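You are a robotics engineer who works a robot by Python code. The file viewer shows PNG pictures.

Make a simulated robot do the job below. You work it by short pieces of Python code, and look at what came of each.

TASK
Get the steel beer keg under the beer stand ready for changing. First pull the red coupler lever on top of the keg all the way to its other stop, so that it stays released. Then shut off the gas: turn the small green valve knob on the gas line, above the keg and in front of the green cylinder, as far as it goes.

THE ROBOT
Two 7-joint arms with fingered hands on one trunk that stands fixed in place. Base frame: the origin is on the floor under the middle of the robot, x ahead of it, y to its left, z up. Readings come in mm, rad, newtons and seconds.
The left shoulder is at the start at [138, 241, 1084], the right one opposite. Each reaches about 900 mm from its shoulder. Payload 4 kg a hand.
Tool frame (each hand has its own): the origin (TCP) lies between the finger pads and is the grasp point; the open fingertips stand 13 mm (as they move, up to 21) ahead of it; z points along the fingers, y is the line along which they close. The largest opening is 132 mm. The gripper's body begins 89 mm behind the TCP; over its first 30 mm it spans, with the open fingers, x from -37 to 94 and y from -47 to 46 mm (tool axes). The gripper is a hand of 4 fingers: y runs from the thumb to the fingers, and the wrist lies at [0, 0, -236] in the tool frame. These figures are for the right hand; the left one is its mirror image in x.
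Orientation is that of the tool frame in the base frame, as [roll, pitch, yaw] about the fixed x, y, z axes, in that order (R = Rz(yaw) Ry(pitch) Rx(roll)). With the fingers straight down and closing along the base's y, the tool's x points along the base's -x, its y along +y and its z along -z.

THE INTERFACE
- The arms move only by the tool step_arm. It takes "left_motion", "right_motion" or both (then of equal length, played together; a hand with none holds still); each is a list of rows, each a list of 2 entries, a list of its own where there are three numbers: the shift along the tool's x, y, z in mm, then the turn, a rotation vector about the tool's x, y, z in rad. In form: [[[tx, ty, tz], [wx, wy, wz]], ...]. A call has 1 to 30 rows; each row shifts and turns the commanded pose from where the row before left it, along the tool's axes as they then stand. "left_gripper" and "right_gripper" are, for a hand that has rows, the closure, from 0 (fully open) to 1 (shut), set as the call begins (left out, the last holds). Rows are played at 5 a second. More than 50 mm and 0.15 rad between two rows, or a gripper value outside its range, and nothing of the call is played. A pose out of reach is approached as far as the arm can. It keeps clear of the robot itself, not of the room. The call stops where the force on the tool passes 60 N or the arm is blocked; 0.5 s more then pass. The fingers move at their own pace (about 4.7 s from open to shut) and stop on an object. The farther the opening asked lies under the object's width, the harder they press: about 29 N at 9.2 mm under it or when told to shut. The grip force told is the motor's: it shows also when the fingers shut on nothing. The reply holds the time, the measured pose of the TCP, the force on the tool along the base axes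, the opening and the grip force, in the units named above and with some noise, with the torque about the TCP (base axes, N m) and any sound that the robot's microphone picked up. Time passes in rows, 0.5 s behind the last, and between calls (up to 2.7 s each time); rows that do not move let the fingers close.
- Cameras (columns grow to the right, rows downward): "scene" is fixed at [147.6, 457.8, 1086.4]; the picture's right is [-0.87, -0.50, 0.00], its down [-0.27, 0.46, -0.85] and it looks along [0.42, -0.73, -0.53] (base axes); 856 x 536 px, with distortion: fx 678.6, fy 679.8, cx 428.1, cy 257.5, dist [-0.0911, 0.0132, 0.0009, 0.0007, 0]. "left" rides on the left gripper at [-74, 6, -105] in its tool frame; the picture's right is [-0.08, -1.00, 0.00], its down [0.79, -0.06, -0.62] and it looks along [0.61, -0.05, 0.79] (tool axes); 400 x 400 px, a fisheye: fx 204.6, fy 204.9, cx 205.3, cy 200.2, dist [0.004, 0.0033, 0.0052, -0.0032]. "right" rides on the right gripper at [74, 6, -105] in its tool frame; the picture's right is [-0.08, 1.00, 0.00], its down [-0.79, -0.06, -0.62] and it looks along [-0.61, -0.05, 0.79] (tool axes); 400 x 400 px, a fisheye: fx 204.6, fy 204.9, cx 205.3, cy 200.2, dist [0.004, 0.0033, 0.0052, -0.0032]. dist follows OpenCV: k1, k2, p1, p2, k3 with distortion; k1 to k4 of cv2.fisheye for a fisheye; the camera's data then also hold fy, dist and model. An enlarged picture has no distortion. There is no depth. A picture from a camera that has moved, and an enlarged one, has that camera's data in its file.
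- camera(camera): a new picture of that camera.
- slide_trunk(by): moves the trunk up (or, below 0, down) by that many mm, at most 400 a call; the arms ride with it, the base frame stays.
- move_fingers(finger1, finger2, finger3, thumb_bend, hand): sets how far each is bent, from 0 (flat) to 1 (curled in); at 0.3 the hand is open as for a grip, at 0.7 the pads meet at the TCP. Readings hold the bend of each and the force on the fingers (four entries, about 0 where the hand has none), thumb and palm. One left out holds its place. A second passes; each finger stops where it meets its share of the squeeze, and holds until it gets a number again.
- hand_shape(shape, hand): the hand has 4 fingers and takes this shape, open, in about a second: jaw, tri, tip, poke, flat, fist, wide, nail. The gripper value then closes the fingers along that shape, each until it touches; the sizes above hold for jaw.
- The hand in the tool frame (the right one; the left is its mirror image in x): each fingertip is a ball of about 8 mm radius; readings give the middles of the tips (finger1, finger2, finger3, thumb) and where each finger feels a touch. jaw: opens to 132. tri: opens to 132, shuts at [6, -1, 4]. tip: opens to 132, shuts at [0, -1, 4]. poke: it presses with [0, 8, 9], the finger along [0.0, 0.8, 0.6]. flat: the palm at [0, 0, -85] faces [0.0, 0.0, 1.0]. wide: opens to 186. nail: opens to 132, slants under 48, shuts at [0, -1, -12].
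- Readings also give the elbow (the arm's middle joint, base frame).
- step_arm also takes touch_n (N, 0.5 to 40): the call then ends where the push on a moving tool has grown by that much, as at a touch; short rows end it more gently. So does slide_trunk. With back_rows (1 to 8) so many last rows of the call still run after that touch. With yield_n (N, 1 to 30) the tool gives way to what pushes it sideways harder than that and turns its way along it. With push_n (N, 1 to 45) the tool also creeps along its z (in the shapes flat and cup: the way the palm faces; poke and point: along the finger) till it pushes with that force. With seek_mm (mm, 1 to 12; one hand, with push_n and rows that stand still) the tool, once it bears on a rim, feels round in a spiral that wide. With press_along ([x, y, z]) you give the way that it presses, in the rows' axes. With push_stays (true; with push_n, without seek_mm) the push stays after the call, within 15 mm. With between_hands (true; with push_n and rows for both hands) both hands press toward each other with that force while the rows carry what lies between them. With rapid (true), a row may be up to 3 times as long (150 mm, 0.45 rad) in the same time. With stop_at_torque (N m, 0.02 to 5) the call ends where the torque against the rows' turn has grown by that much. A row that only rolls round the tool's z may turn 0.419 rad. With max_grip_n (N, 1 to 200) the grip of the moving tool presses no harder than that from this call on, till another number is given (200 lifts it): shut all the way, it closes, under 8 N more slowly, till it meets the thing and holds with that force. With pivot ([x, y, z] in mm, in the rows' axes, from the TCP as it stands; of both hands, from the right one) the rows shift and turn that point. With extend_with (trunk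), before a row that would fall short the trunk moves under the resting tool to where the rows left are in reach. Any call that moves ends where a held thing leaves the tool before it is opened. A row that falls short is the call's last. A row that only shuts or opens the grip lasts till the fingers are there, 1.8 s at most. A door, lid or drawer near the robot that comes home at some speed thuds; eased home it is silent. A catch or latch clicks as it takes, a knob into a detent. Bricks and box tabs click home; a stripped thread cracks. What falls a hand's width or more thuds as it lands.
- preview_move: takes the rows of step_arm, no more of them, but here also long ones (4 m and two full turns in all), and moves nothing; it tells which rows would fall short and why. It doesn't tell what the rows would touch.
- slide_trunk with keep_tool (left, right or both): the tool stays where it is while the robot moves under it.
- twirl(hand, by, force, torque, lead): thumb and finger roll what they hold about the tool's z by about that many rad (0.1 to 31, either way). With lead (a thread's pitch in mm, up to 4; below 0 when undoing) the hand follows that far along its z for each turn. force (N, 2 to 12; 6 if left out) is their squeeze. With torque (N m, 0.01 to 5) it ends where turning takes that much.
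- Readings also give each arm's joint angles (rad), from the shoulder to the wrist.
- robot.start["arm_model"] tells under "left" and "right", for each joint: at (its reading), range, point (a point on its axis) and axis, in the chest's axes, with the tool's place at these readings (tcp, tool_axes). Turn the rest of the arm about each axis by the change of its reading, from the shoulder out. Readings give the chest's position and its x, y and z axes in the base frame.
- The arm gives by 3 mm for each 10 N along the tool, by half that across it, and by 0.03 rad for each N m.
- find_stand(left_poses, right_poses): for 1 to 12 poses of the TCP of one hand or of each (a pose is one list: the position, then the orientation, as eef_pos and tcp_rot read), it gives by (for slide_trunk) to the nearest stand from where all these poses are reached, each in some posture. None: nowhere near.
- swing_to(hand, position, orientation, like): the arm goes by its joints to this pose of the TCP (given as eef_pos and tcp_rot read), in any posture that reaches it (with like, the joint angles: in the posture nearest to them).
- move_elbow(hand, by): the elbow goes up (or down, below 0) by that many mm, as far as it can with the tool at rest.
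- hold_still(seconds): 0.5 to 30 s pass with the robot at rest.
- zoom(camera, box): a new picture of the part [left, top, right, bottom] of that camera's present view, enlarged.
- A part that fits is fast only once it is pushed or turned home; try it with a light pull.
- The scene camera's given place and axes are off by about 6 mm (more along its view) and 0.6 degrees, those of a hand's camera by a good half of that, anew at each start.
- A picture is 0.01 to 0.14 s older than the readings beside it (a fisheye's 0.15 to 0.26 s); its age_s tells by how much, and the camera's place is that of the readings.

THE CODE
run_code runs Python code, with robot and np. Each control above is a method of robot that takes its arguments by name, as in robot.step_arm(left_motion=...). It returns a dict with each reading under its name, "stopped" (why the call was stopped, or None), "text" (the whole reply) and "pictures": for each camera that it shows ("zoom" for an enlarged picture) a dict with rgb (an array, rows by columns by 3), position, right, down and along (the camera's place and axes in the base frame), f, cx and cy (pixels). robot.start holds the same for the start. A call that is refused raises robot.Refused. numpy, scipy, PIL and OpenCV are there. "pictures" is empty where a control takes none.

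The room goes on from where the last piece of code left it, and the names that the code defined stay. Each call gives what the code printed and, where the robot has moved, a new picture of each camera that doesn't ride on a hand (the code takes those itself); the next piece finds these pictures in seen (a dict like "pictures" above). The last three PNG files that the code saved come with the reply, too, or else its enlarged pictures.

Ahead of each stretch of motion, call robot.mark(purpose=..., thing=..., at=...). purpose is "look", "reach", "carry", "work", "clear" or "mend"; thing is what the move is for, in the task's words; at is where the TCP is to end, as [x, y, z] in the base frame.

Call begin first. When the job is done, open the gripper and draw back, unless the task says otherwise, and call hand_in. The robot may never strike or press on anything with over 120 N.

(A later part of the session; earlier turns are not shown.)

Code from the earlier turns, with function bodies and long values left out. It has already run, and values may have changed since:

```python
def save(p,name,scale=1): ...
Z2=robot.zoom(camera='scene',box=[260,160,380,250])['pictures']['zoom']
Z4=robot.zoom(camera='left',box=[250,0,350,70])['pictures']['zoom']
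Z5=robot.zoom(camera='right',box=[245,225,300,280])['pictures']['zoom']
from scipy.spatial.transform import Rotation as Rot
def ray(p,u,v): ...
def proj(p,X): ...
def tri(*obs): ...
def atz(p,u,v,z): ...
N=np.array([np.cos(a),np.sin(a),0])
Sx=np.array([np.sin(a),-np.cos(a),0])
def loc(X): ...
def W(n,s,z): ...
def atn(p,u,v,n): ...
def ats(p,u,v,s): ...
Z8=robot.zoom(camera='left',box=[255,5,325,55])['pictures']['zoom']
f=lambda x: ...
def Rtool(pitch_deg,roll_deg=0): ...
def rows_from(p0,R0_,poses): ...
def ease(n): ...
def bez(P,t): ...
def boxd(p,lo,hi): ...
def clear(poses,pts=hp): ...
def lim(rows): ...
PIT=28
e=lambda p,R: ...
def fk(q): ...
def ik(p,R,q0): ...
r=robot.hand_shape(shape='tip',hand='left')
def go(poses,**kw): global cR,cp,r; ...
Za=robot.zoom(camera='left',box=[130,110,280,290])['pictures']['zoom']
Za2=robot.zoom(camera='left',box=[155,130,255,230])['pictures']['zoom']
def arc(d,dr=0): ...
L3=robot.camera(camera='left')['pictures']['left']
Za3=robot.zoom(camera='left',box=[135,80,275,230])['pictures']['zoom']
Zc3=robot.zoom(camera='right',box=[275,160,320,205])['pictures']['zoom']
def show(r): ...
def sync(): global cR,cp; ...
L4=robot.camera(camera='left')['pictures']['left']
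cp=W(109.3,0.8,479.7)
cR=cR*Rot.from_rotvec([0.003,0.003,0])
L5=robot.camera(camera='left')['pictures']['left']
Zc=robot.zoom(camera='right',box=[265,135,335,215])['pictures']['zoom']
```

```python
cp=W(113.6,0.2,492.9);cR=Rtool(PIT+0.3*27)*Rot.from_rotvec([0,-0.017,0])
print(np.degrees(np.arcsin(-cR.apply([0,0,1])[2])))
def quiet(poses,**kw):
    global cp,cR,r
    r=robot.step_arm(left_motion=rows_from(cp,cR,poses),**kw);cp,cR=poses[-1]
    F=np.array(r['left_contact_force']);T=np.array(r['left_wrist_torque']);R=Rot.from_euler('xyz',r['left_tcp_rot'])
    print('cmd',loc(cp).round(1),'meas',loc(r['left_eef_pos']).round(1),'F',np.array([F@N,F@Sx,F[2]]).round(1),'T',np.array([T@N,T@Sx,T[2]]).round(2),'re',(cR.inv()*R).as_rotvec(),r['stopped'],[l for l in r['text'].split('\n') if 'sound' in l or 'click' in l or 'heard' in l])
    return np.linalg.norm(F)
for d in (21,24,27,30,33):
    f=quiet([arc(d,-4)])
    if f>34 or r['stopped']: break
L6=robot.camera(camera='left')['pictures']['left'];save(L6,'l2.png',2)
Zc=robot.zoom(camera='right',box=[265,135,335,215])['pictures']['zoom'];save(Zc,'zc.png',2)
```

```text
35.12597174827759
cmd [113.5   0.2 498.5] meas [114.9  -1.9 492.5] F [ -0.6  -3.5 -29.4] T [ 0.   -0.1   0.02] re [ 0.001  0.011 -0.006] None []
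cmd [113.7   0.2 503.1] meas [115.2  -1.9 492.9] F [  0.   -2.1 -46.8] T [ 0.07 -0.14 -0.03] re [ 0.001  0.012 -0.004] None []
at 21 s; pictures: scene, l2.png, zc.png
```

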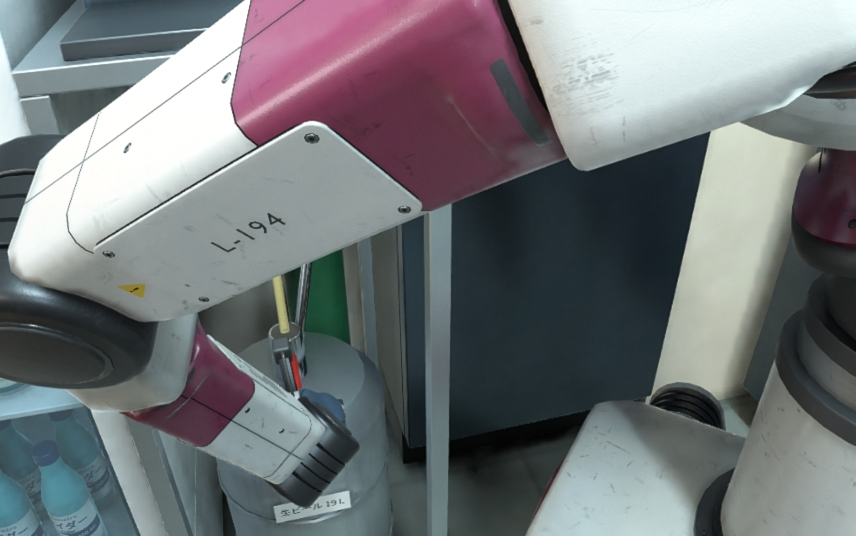

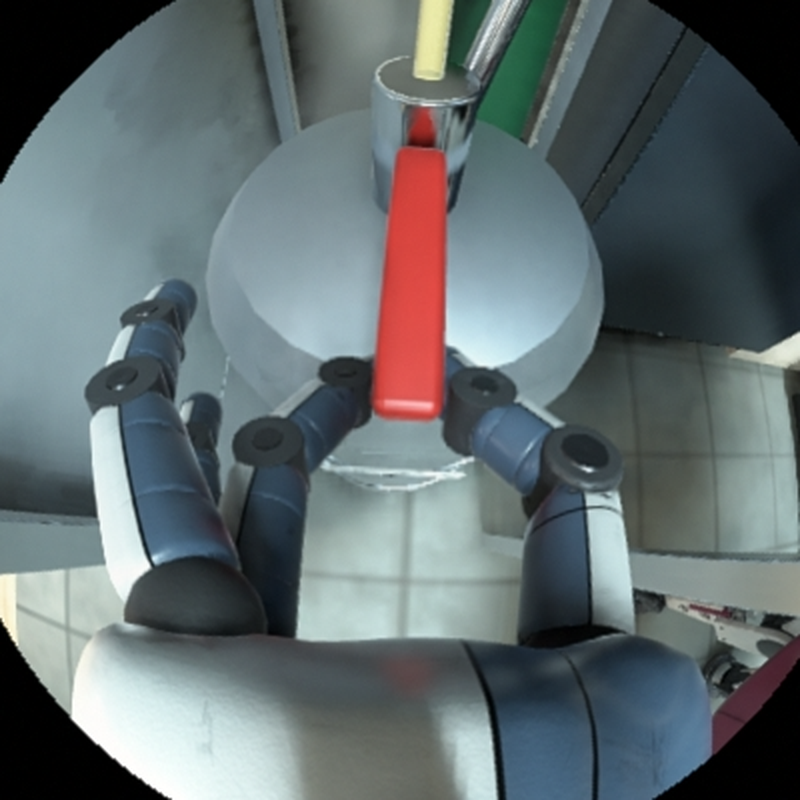

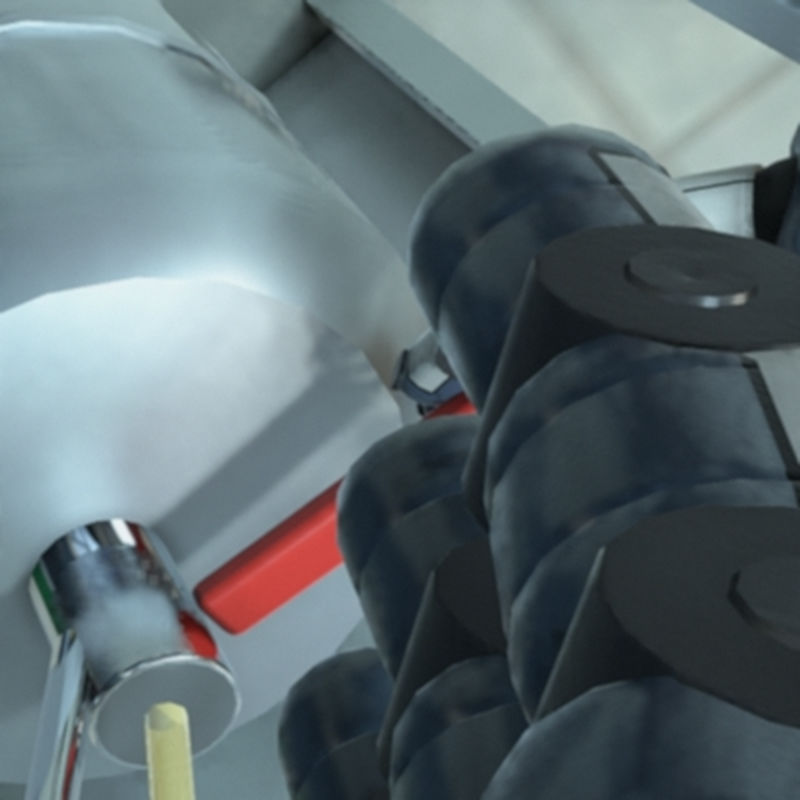

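```python
Rc=cR;end=W(165,0,492)
robot.mark(purpose='clear',thing='red coupler lever',at=list(map(float,end)))
pts=[W(114,0,495),W(115,0,487),W(120,0,483),W(130,0,482),W(143,0,483),W(156,0,487),end]
go([(p,Rc) for p in pts])
if r['stopped']: sync()
L7=robot.camera(camera='left')['pictures']['left'];save(L7,'l2.png',2)
Zc7=robot.zoom(camera='right',box=[265,135,335,215])['pictures']['zoom'];save(Zc7,'zc.png',2)
```

```text
stopped None | loc [167.583   0.726 494.7  ] cmd [165.   0. 492.] rot err [-0.001  0.005 -0.002]
 F nsz [ 0.708 -0.139  0.   ] T [-0.007 -0.007  0.   ] elbow [453.774 115.5   912.3  ]
  clock: 23.5
  left_contact_force: [-0.6, 0.4, 0.0]
  left_finger_gap: 2.6
  left_grip_force: 0.1
  left_bend: [0.17, 0.71, 0.16, 0.68]
  left_finger forces: [0.0, 0.0, 0.0, 0.0, 0.0, 0.0]
  left_fingertips: [[-22.4, 88.2, -2.0], [-0.5, 5.2, 4.5], [23.0, 87.2, -1.1], [0.1, -11.0, 2.0]]
  left_joint angles: [1.452, 0.374, 0.602, 1.499, -0.848, 0.78, 0.89]
  left joints allow a turn about the tool's z of: [2.793, -5.236]
at 24 s; pictures: scene, l2.png, zc.png
```

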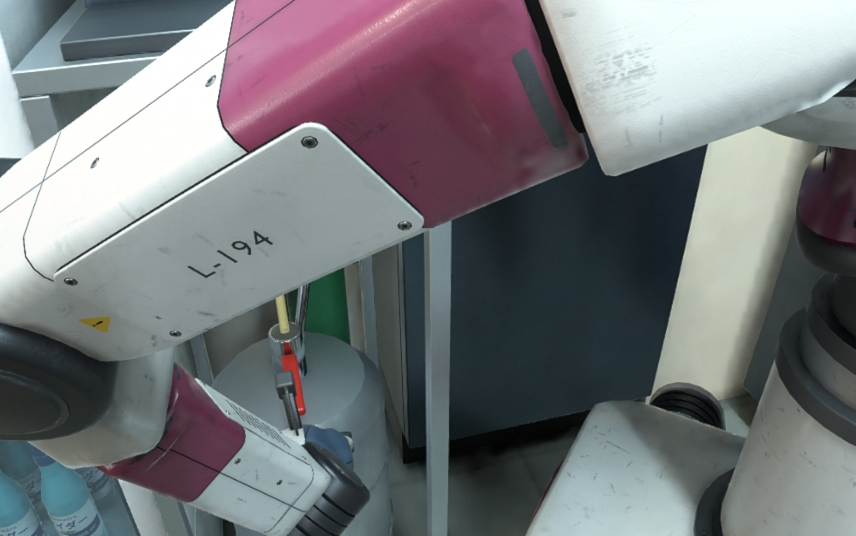

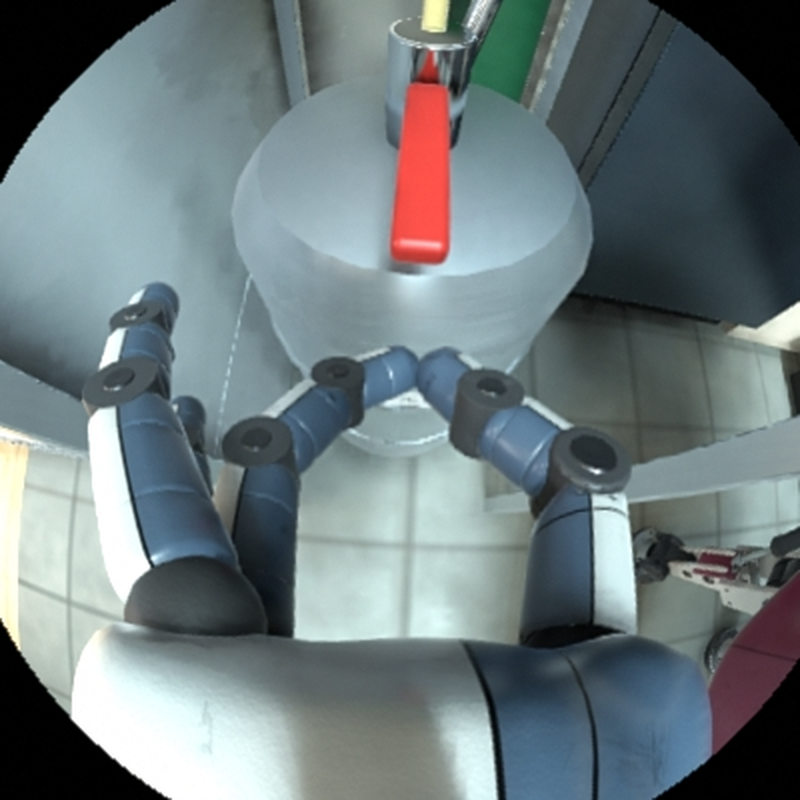

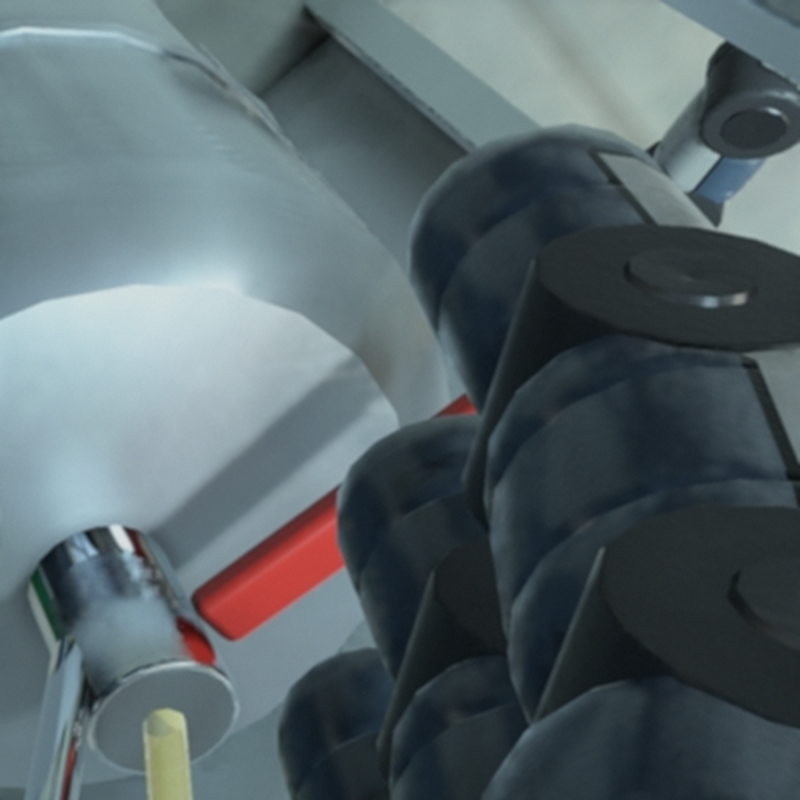

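```python
sync()
print('edge now',[ats(Zc7,u/2,v/2,-10) for u,v in [(196,596),(465,395)]],'loaded',[ats(Zc,u/2,v/2,-10) for u,v in [(197,591),(463,393)]])
Zs7=robot.zoom(camera='scene',box=[220,310,380,450])['pictures']['zoom']
K=W(-22.5,-60,680)
p0=cp.copy();pit0=np.degrees(np.arcsin(-cR.apply([0,0,1])[2]))
def pathK(t):
    p=bez([p0,W(175,0,620),W(80,0,680),W(20,-35,680)],t)
    return p,Rtool(pit0*(1-t)**1.3,90*np.clip((t-0.15)/0.85,0,1))
hj=np.array([[x,y,z] for x in(-98,45) for y in(-12,24) for z in(-90,-115,-145)]+[[x,y,z] for x in(-40,40) for y,z in((80,5),(-47,-100),(47,-100),(-35,-190),(35,-190),(-45,-236),(45,-236))]+[[0,-85,5]],float)
posesK=[pathK(t) for t in ease(22)]
print(clear(posesK,hj),lim(rows_from(cp,cR,posesK)),clear([(K,Rtool(0,90)),(W(5,-60,680),Rtool(0,90))],hj))
q=np.array(r['left_joint angles'])
for i,(p,R) in enumerate(posesK+[(K,Rtool(0,90))]+[(K,Rtool(0,a)) for a in (120,150,180)]):
    q,er=ik(p,R,q)
    if i%4==3 or i>20: print(i,q,round(er,3),'elbow',loc(fk(q)[2][3]).round(),'wrist',loc(fk(q)[2][5]).round())
pv=robot.preview_move(left_motion=rows_from(cp,cR,posesK+[(K,Rtool(0,90)),(K,Rtool(0,180))]));print(pv)
```

```text
edge now [array([ 27.735, -10.   , 508.928]), array([113.048, -10.   , 507.833])] loaded [array([ 28.883, -10.   , 511.063]), array([112.71 , -10.   , 510.128])]
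{'top': 164, 'legR': 11, 'legL': 56} (np.float64(15.334552164928581), np.float64(0.11140690630310682)) {'top': 168, 'legR': 18, 'legL': 159}
3 [ 1.504  0.441  0.611  1.626 -0.918  0.871  0.873] 0.0 elbow [467. 130. 932.] wrist [371.   0. 658.]
7 [ 1.587  0.43   0.566  1.714 -0.969  1.016  0.582] 0.0 elbow [457. 137. 955.] wrist [367.  -1. 683.]
11 [ 1.642  0.351  0.543  1.709 -0.984  1.149  0.23 ] 0.0 elbow [428. 130. 969.] wrist [339.  -6. 695.]
15 [ 1.653  0.233  0.536  1.622 -0.963  1.246 -0.103] 0.0 elbow [393. 110. 969.] wrist [300. -16. 692.]
19 [ 1.638  0.125  0.526  1.516 -0.927  1.3   -0.367] 0.0 elbow [365.  86. 963.] wrist [267. -29. 683.]
21 [ 1.632  0.088  0.52   1.48  -0.907  1.31  -0.458] 0.0 elbow [356.  77. 961.] wrist [256. -35. 680.]
22 [ 1.604 -0.005  0.568  1.369 -0.848  1.241 -0.464] 0.0 elbow [335.  51. 953.] wrist [214. -60. 680.]
23 [ 1.646 -0.081  0.457  1.369 -0.761  1.309 -0.92 ] 0.0 elbow [317.  37. 965.] wrist [214. -60. 680.]
24 [ 1.682 -0.166  0.341  1.369 -0.663  1.374 -1.366] 0.0 elbow [299.  18. 976.] wrist [214. -60. 680.]
25 [ 1.71  -0.26   0.219  1.369 -0.556  1.434 -1.802] 0.0 elbow [283.  -4. 986.] wrist [214. -60. 680.]
{'stopped': None, 'text': 'every row is in reach\nleft fingertips at the last pose, as now bent (base frame): [[568.0, -170.0, 656.0], [631.0, -116.0, 679.0], [569.0, -171.0, 702.0], [641.0, -103.0, 679.0]]', 'every row is in reach': '', 'left fingertips at the last pose, as now bent (base frame)': [[568.0, -170.0, 656.0], [631.0, -116.0, 679.0], [569.0, -171.0, 702.0], [641.0, -103.0, 679.0]], 'pictures': {}}
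at 24 s; pictures: scene, 058_zoom.png
```

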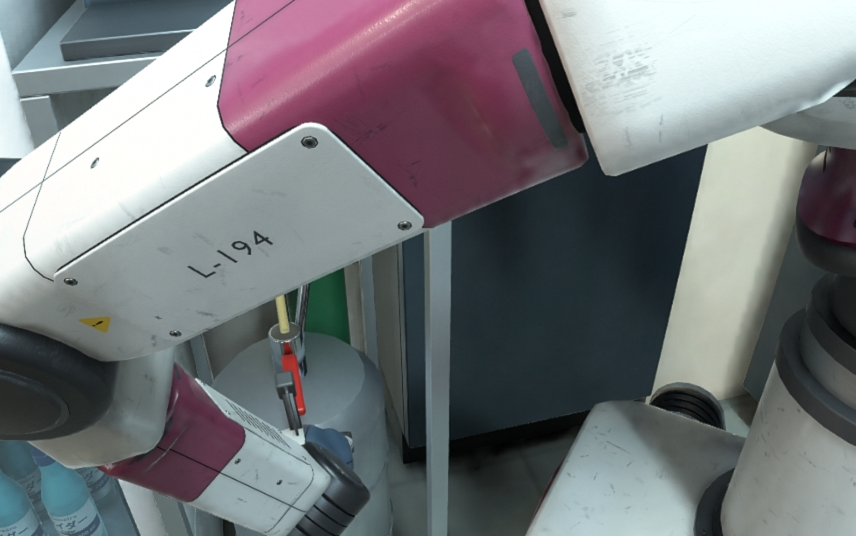

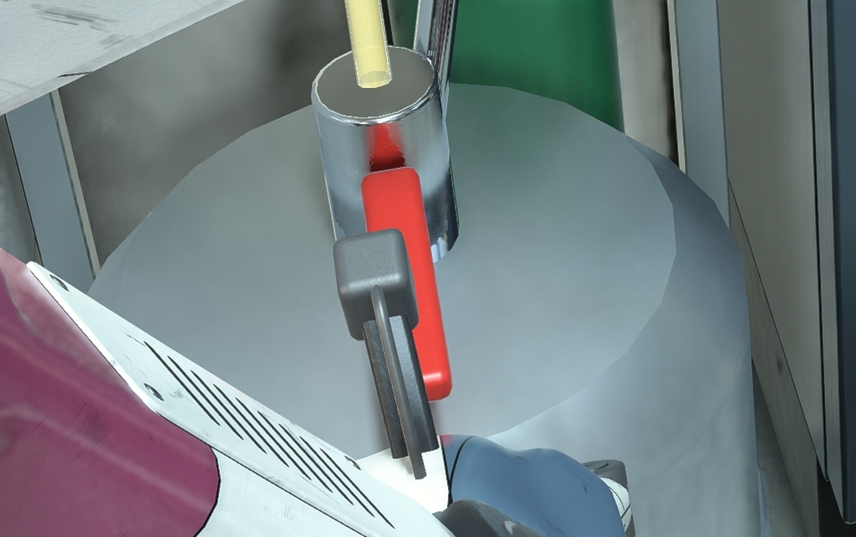

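```python
def pathK(t):
    p=bez([p0,W(175,0,620),W(80,0,680),W(18,-22,680)],t)
    return p,Rtool(pit0*(1-t)**1.3,90*np.clip((t-0.15)/0.85,0,1))
posesK=[pathK(t) for t in ease(19)]
print(clear(posesK,hj),lim(rows_from(cp,cR,posesK)))
robot.mark(purpose='reach',thing='green valve knob',at=list(map(float,K)))
r=robot.hand_shape(shape='jaw',hand='left')
go(posesK,left_gripper=0.7)
if r['stopped']: sync()
L8=robot.camera(camera='left')['pictures']['left'];save(L8,'l2.png',2)
u,v=proj(L8,K);print(u,v)
Zk=robot.zoom(camera='left',box=[int(u-50),max(0,int(v-50)),int(u+50),int(v+50)])['pictures']['zoom'];save(Zk,'za.png',2)
Zr=robot.zoom(camera='right',box=[245,215,315,285])['pictures']['zoom'];save(Zr,'zc.png',2)
```

```text
{'top': 164, 'legR': 25, 'legL': 56} (np.float64(17.761335312072887), np.float64(0.12889519109669306))
stopped None | loc [ 16.695 -22.357 678.6  ] cmd [ 18. -22. 680.] rot err [-0.001  0.    -0.003]
 F nsz [ 0.209  0.92  -0.7  ] T [ 0.007  0.007 -0.01 ] elbow [357.17   78.817 959.7  ]
  clock: 29.3
  left_contact_force: [0.5, 0.8, -0.7]
  left_finger_gap: 40.6
  left_grip_force: 0.1
  left_bend: [0.58, 0.58, 0.58, 0.58]
  left_finger forces: [0.0, 0.0, 0.0, 0.1, 0.1, 0.0]
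  left_fingertips: [[-22.9, 28.2, 4.7], [0.4, 28.1, 5.3], [23.6, 27.8, 4.7], [-0.3, -30.4, 2.7]]
  left_joint angles: [1.639, 0.087, 0.506, 1.45, -0.911, 1.3, -0.421]
  left joints allow a turn about the tool's z of: [2.269, -3.665]
206.29676547171255 116.76214858525705
at 29 s; pictures: scene, l2.png, za.png, zc.png
```

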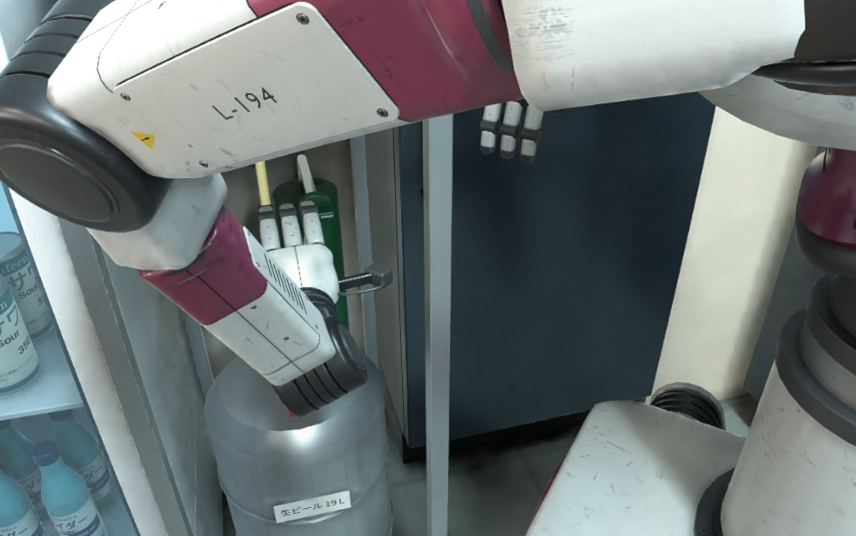

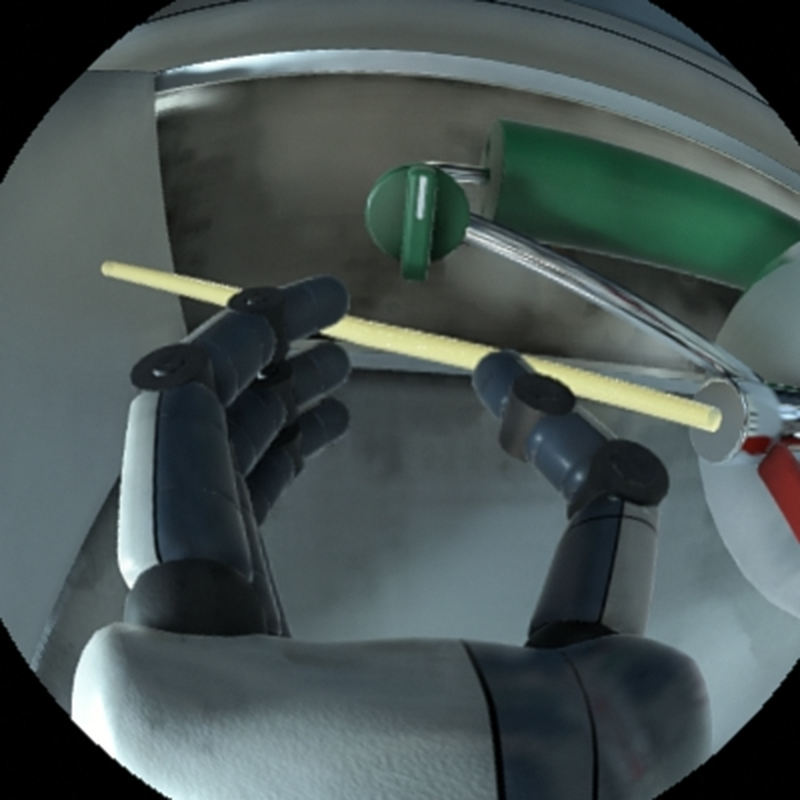

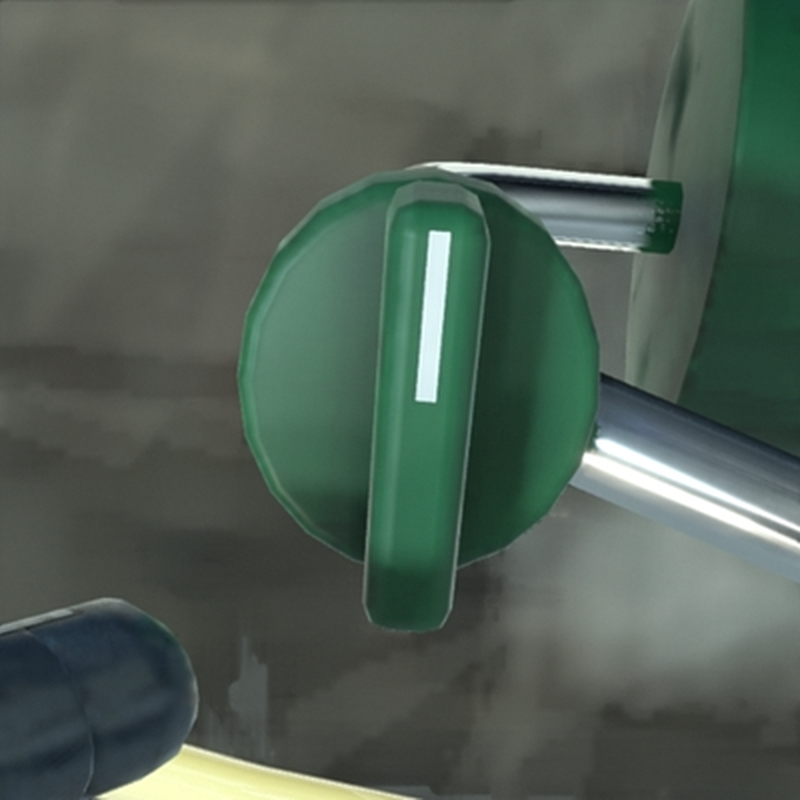

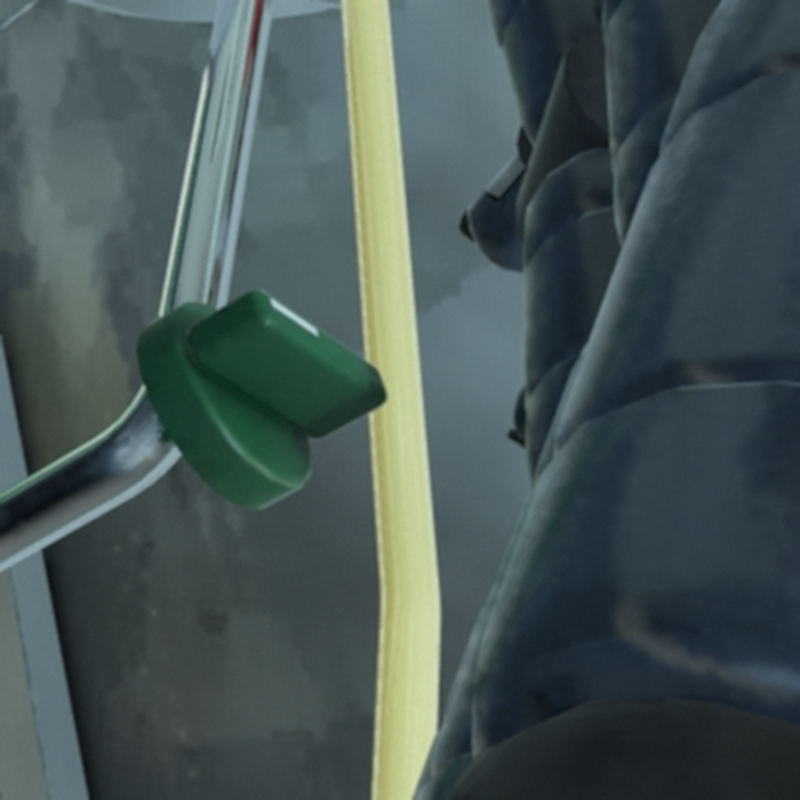

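```python
mo=[(Zk,440/2,232/2),(Z4,722/2,254/2),(Z5,362/2,265/2),(Z2,507,333)]
mi=[(Zk,426/2,402/2),(Z4,734/2,192/2),(Z5,422/2,309/2),(Z2,437,342)]
for ob in (mo,mi):
    for k in (2,4):
        X,er=tri(*ob[:k]);print(loc(X),er)
for n in (-19,-21):
    print(n,[atn(Zk,u/2,v/2,n-3).round(1) for u,v in [(440,197),(406,632),(378,400),(474,408)]])
    print('  disc',[atn(Zk,u/2,v/2,n-19).round(1) for u,v in [(238,365),(600,375),(430,171)]])
print('hose top',ats(L8,106/2,268/2,0),'hose',ats(L8,400/2,338/2,0))
```

```text
[-24.705 -80.332 677.668] [0.3, 0.3]
[-20.209 -79.176 680.671] [3.3, 1.1, 2.3, 2.5]
[-24.623 -65.077 677.617] [0.2, 0.2]
[-20.651 -64.353 680.503] [3.1, 0.9, 2.2, 2.4]
-19 [array([-22. , -83.8, 678.2]), array([-22. , -41.4, 677.8]), array([-22. , -65.6, 682.8]), array([-22. , -65.7, 672.9])]
  disc [array([-38. , -64.4, 698.6]), array([-38. , -66.6, 657.9]), array([-38. , -84.3, 678.9])]
-21 [array([-24. , -83.6, 678.2]), array([-24. , -40.7, 677.7]), array([-24. , -65.2, 682.8]), array([-24. , -65.2, 672.7])]
  disc [array([-40. , -64. , 698.8]), array([-40. , -66.2, 657.6]), array([-40. , -84.2, 678.8])]
hose top [-157.354   -0.     933.184] hose [-51.759   0.    681.031]
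at 29 s; pictures: none, as the robot has not moved
```

```python
K=W(-23.5,-61.2,680);Rk=Rtool(0,90)
robot.mark(purpose='reach',thing='green valve knob',at=list(map(float,K)))
p0=cp.copy()
ps=[(bez([p0,W(0,-25,680),W(-2,-61.2,680),K],t),Rk) for t in ease(9)]
print(clear(ps,hj))
go(ps,left_gripper=0.78,touch_n=5)
if r['stopped']: sync()
else: go([(cp,cR)],left_gripper=1.0)
L9=robot.camera(camera='left')['pictures']['left'];save(L9,'l2.png',2)
Zk9=robot.zoom(camera='left',box=[150,125,260,235])['pictures']['zoom'];save(Zk9,'za.png',2)
Zr=robot.zoom(camera='right',box=[245,215,315,285])['pictures']['zoom'];save(Zr,'zc.png',2)
```

```text
{'top': 168, 'legR': 23, 'legL': 122}
stopped None | loc [-23.114 -63.155 681.   ] cmd [-23.5 -61.2 680. ] rot err [-0.001  0.    -0.003]
 F nsz [-0.282 -0.142 -0.5  ] T [ 0.007 -0.007  0.03 ] elbow [332.527  48.325 956.2  ]
  clock: 32.2
  left_contact_force: [0.1, -0.3, -0.5]
  left_finger_gap: 29.6
  left_grip_force: 0.0
  left_bend: [0.62, 0.61, 0.61, 0.61]
  left_finger forces: [0.0, 0.0, 0.0, 0.0, 0.0, 0.1]
  left_fingertips: [[-22.3, 21.2, 5.2], [-0.2, 23.1, 5.4], [23.7, 23.1, 4.6], [-0.1, -24.4, 3.9]]
  left_joint angles: [1.611, -0.019, 0.559, 1.37, -0.831, 1.251, -0.461]
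  left joints allow a turn about the tool's z of: [1.571, -3.665]
stopped None | loc [-23.468 -63.227 680.8  ] cmd [-23.5 -61.2 680. ] rot err [-0.001  0.    -0.002]
 F nsz [-0.028  0.056  0.45 ] T [-0.021 -0.05   0.01 ] elbow [332.527  48.325 956.2  ]
  clock: 34.1
  left_contact_force: [0.4, -1.9, -0.1]
  left_mean force: [0.06, 0.02, 0.45]
  left_finger_gap: 6.9
  left_grip_force: 29.2
  left_bend: [0.7, 0.69, 0.69, 0.68]
  left_finger forces: [7.8, 9.2, 8.8, 0.1, 26.0, 0.0]
  left_fingertips: [[-22.3, 8.2, 4.2], [0.3, 9.7, 4.6], [22.9, 10.3, 5.2], [-0.3, -11.6, 3.1]]
  left_touch: [[-19.6, 4.1, 4.0], [-0.3, 4.7, 4.4], [23.1, 3.3, 5.9], [-0.2, -6.3, 2.9]]
  left_joint angles: [1.611, -0.019, 0.559, 1.368, -0.831, 1.251, -0.461]
  left joints allow a turn about the tool's z of: [1.571, -3.665]
at 34 s; pictures: scene, l2.png, za.png, zc.png
```

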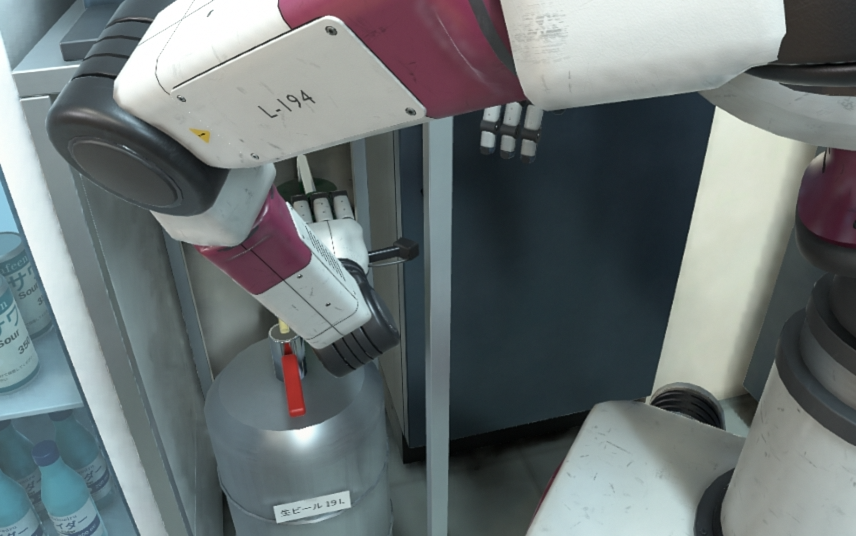

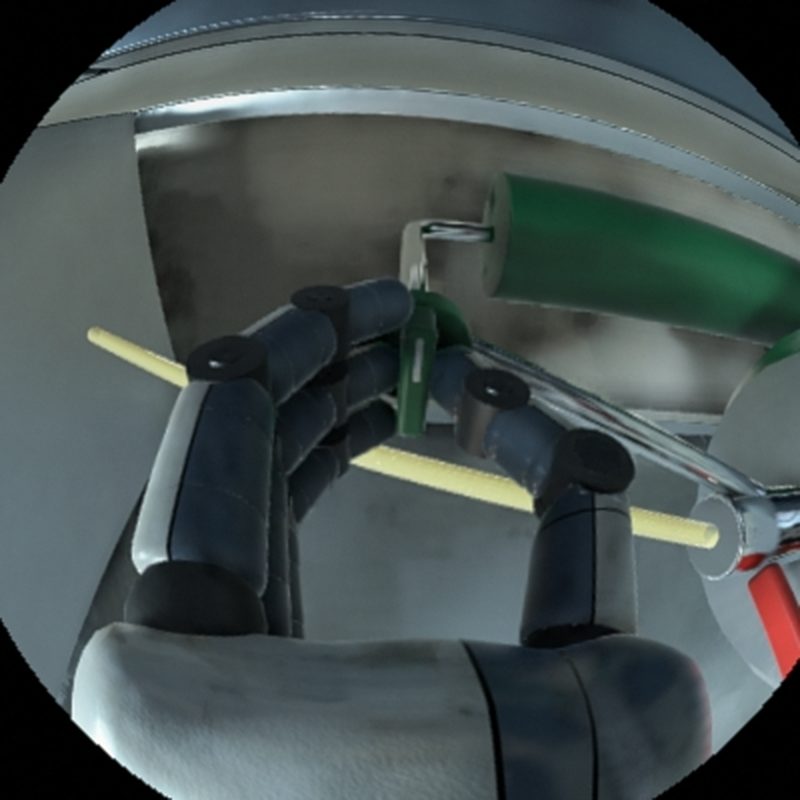

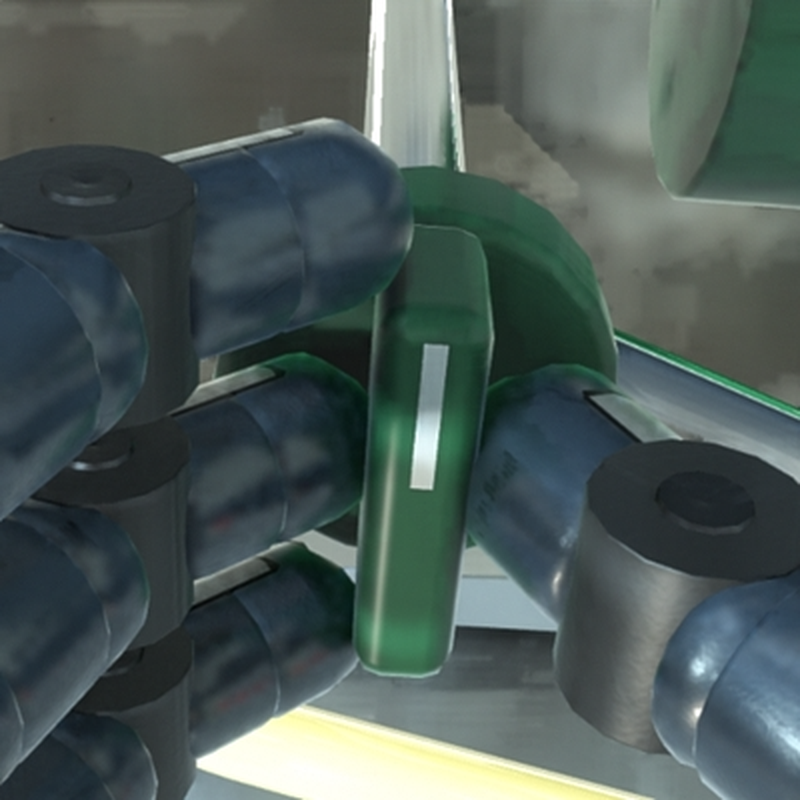

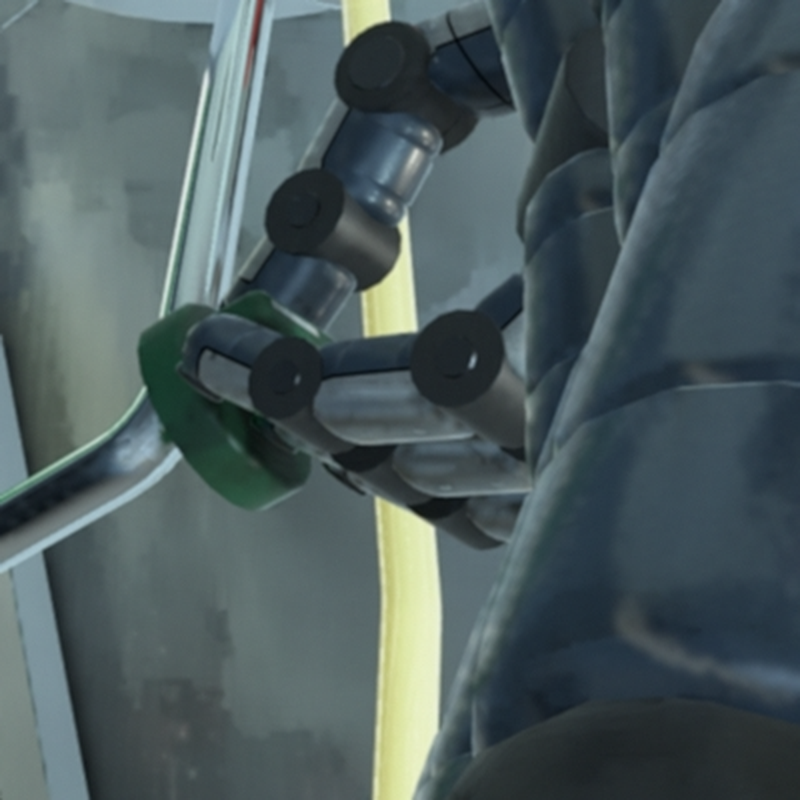

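```python
piv=np.array([1.8,-0.8,0]);AX=K+Rk.apply(piv)
def kp(a):
    R=Rtool(0,a);return AX-R.apply(piv),R
def roll_now():
    return np.degrees((Rtool(0,90).inv()*Rot.from_euler('xyz',r['left_tcp_rot'])).as_rotvec()[2])+90
def pics():
    global L9,Zk9,Zr
    L9=robot.camera(camera='left')['pictures']['left'];save(L9,'l2.png',2)
    Zk9=robot.zoom(camera='left',box=[150,125,260,235])['pictures']['zoom'];save(Zk9,'za.png',2)
    Zr=robot.zoom(camera='right',box=[245,215,315,285])['pictures']['zoom'];save(Zr,'zc.png',2)
robot.mark(purpose='work',thing='green valve knob',at=list(map(float,K)))
go([kp(a) for a in np.arange(93,114.1,3)],stop_at_torque=0.3)
print(roll_now());pics()
```

```text
stopped stopped in row 8 (left hand): the torque grew by the amount asked; the commanded pose is now the measured one | loc [-23.821 -63.299 678.   ] cmd [-23.5   -61.37  679.199] rot err [-0.005  0.003 -0.089]
 F nsz [-0.492 -0.78   0.9  ] T [ 0.198 -0.084  0.03 ] elbow [322.23   40.794 956.5  ]
  clock: 36.4
  left_contact_force: [-0.2, -0.9, 0.9]
  left_finger_gap: 5.8
  left_grip_force: 28.5
  left_bend: [0.71, 0.68, 0.72, 0.68]
  left_finger forces: [8.3, 18.2, 5.4, 0.1, 27.5, 0.0]
  left_fingertips: [[-23.0, 6.3, 3.9], [0.0, 11.3, 4.8], [23.7, 4.9, 3.0], [-0.4, -10.8, 1.4]]
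  left_touch: [[-17.8, 5.3, 4.7], [-2.1, 6.8, 4.4], [21.1, -1.4, 3.0], [1.2, -4.3, 2.3]]
  left_joint angles: [1.627, -0.059, 0.501, 1.358, -0.792, 1.286, -0.754]
  left joints allow a turn about the tool's z of: [1.222, -4.014]
  stopped in row 8 (left hand): the torque grew by the amount asked; the commanded pose is now the measured one
108.90804602755486
at 36 s; pictures: scene, l2.png, za.png, zc.png
```

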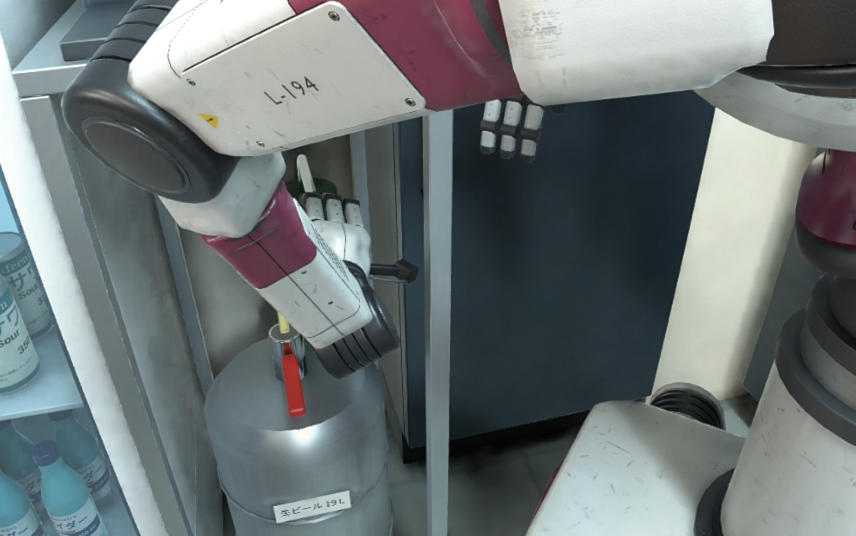

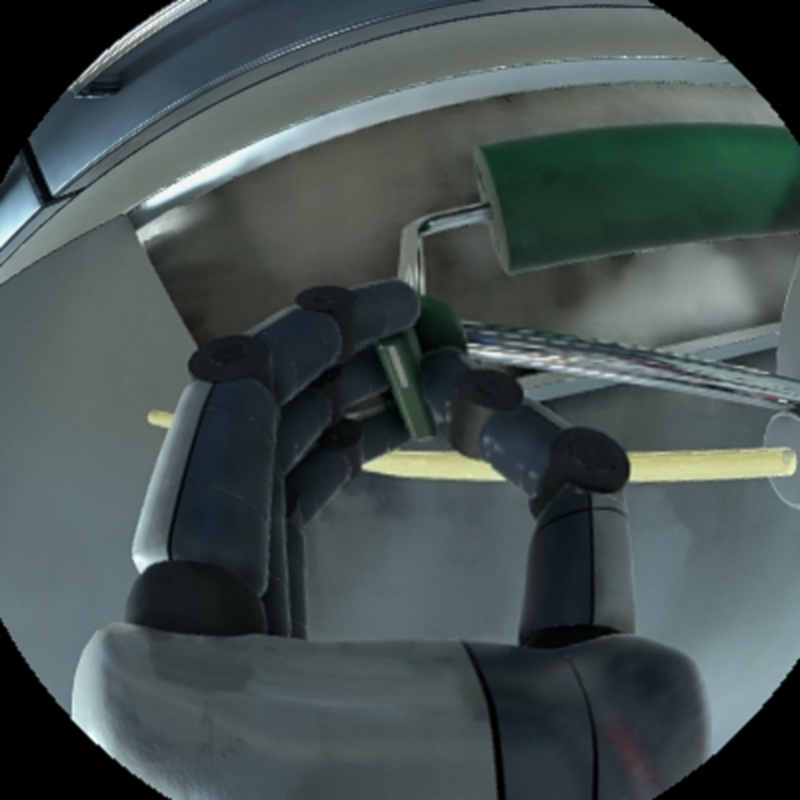

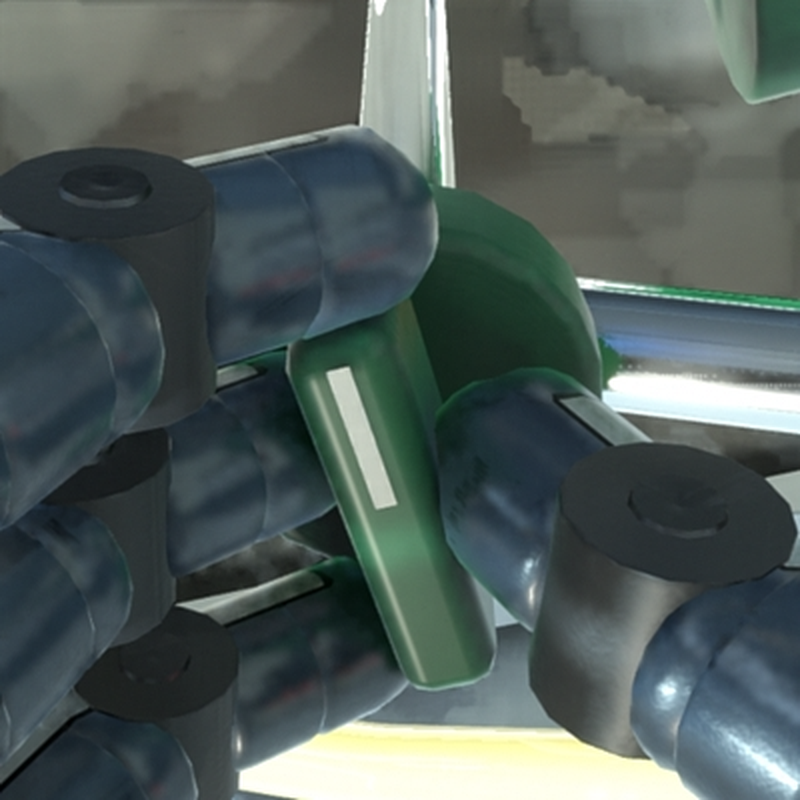

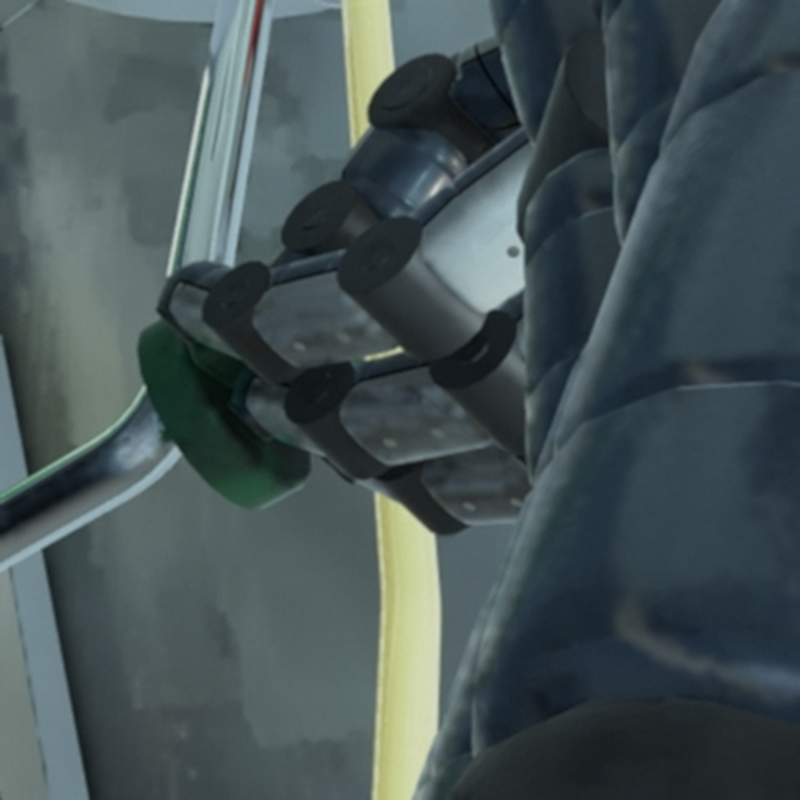

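```python
def markang(p,a,b,n=-22):
    A=atn(p,a[0]/2,a[1]/2,n);B=atn(p,b[0]/2,b[1]/2,n);d=A-B
    return np.degrees(np.arctan2(-d[1],d[2]))
print('mark angle (cw from up): start',markang(Zk,(440,232),(426,402)),'now',markang(Zk9,(338,369),(387,507)))
cp,cR=kp(109)
robot.mark(purpose='work',thing='green valve knob',at=list(map(float,K)))
go([kp(a) for a in np.arange(105,64.9,-4)],stop_at_torque=0.5)
print(roll_now());pics()
```

```text
mark angle (cw from up): start 89.61825294458588 now 88.82544449032996
stopped None | loc [-24.387 -63.159 682.2  ] cmd [-23.5   -60.693 680.686] rot err [-0.007  0.001  0.023]
 F nsz [ 1.14  -2.542  1.3  ] T [-0.304  0.006  0.16 ] elbow [347.347  56.721 942.2  ]
  clock: 39.9
  left_contact_force: [-2.6, -1.0, 1.3]
  left_finger_gap: 5.8
  left_grip_force: 28.9
  left_bend: [0.73, 0.68, 0.7, 0.68]
  left_finger forces: [14.1, 13.4, 10.4, 0.0, 23.5, 0.0]
  left_fingertips: [[-23.4, 2.0, 3.2], [0.6, 11.7, 4.7], [22.8, 9.0, 4.7], [-0.4, -10.8, 1.4]]
  left_touch: [[-17.1, 3.2, 2.0], [0.2, 5.7, 5.1], [23.3, 4.5, 3.7], [-0.2, -3.6, 3.3]]
  left_joint angles: [1.573, 0.03, 0.644, 1.367, -0.894, 1.204, -0.098]
  left joints allow a turn about the tool's z of: [2.094, -3.316]
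66.33714729342857
at 40 s; pictures: scene, l2.png, za.png, zc.png
```

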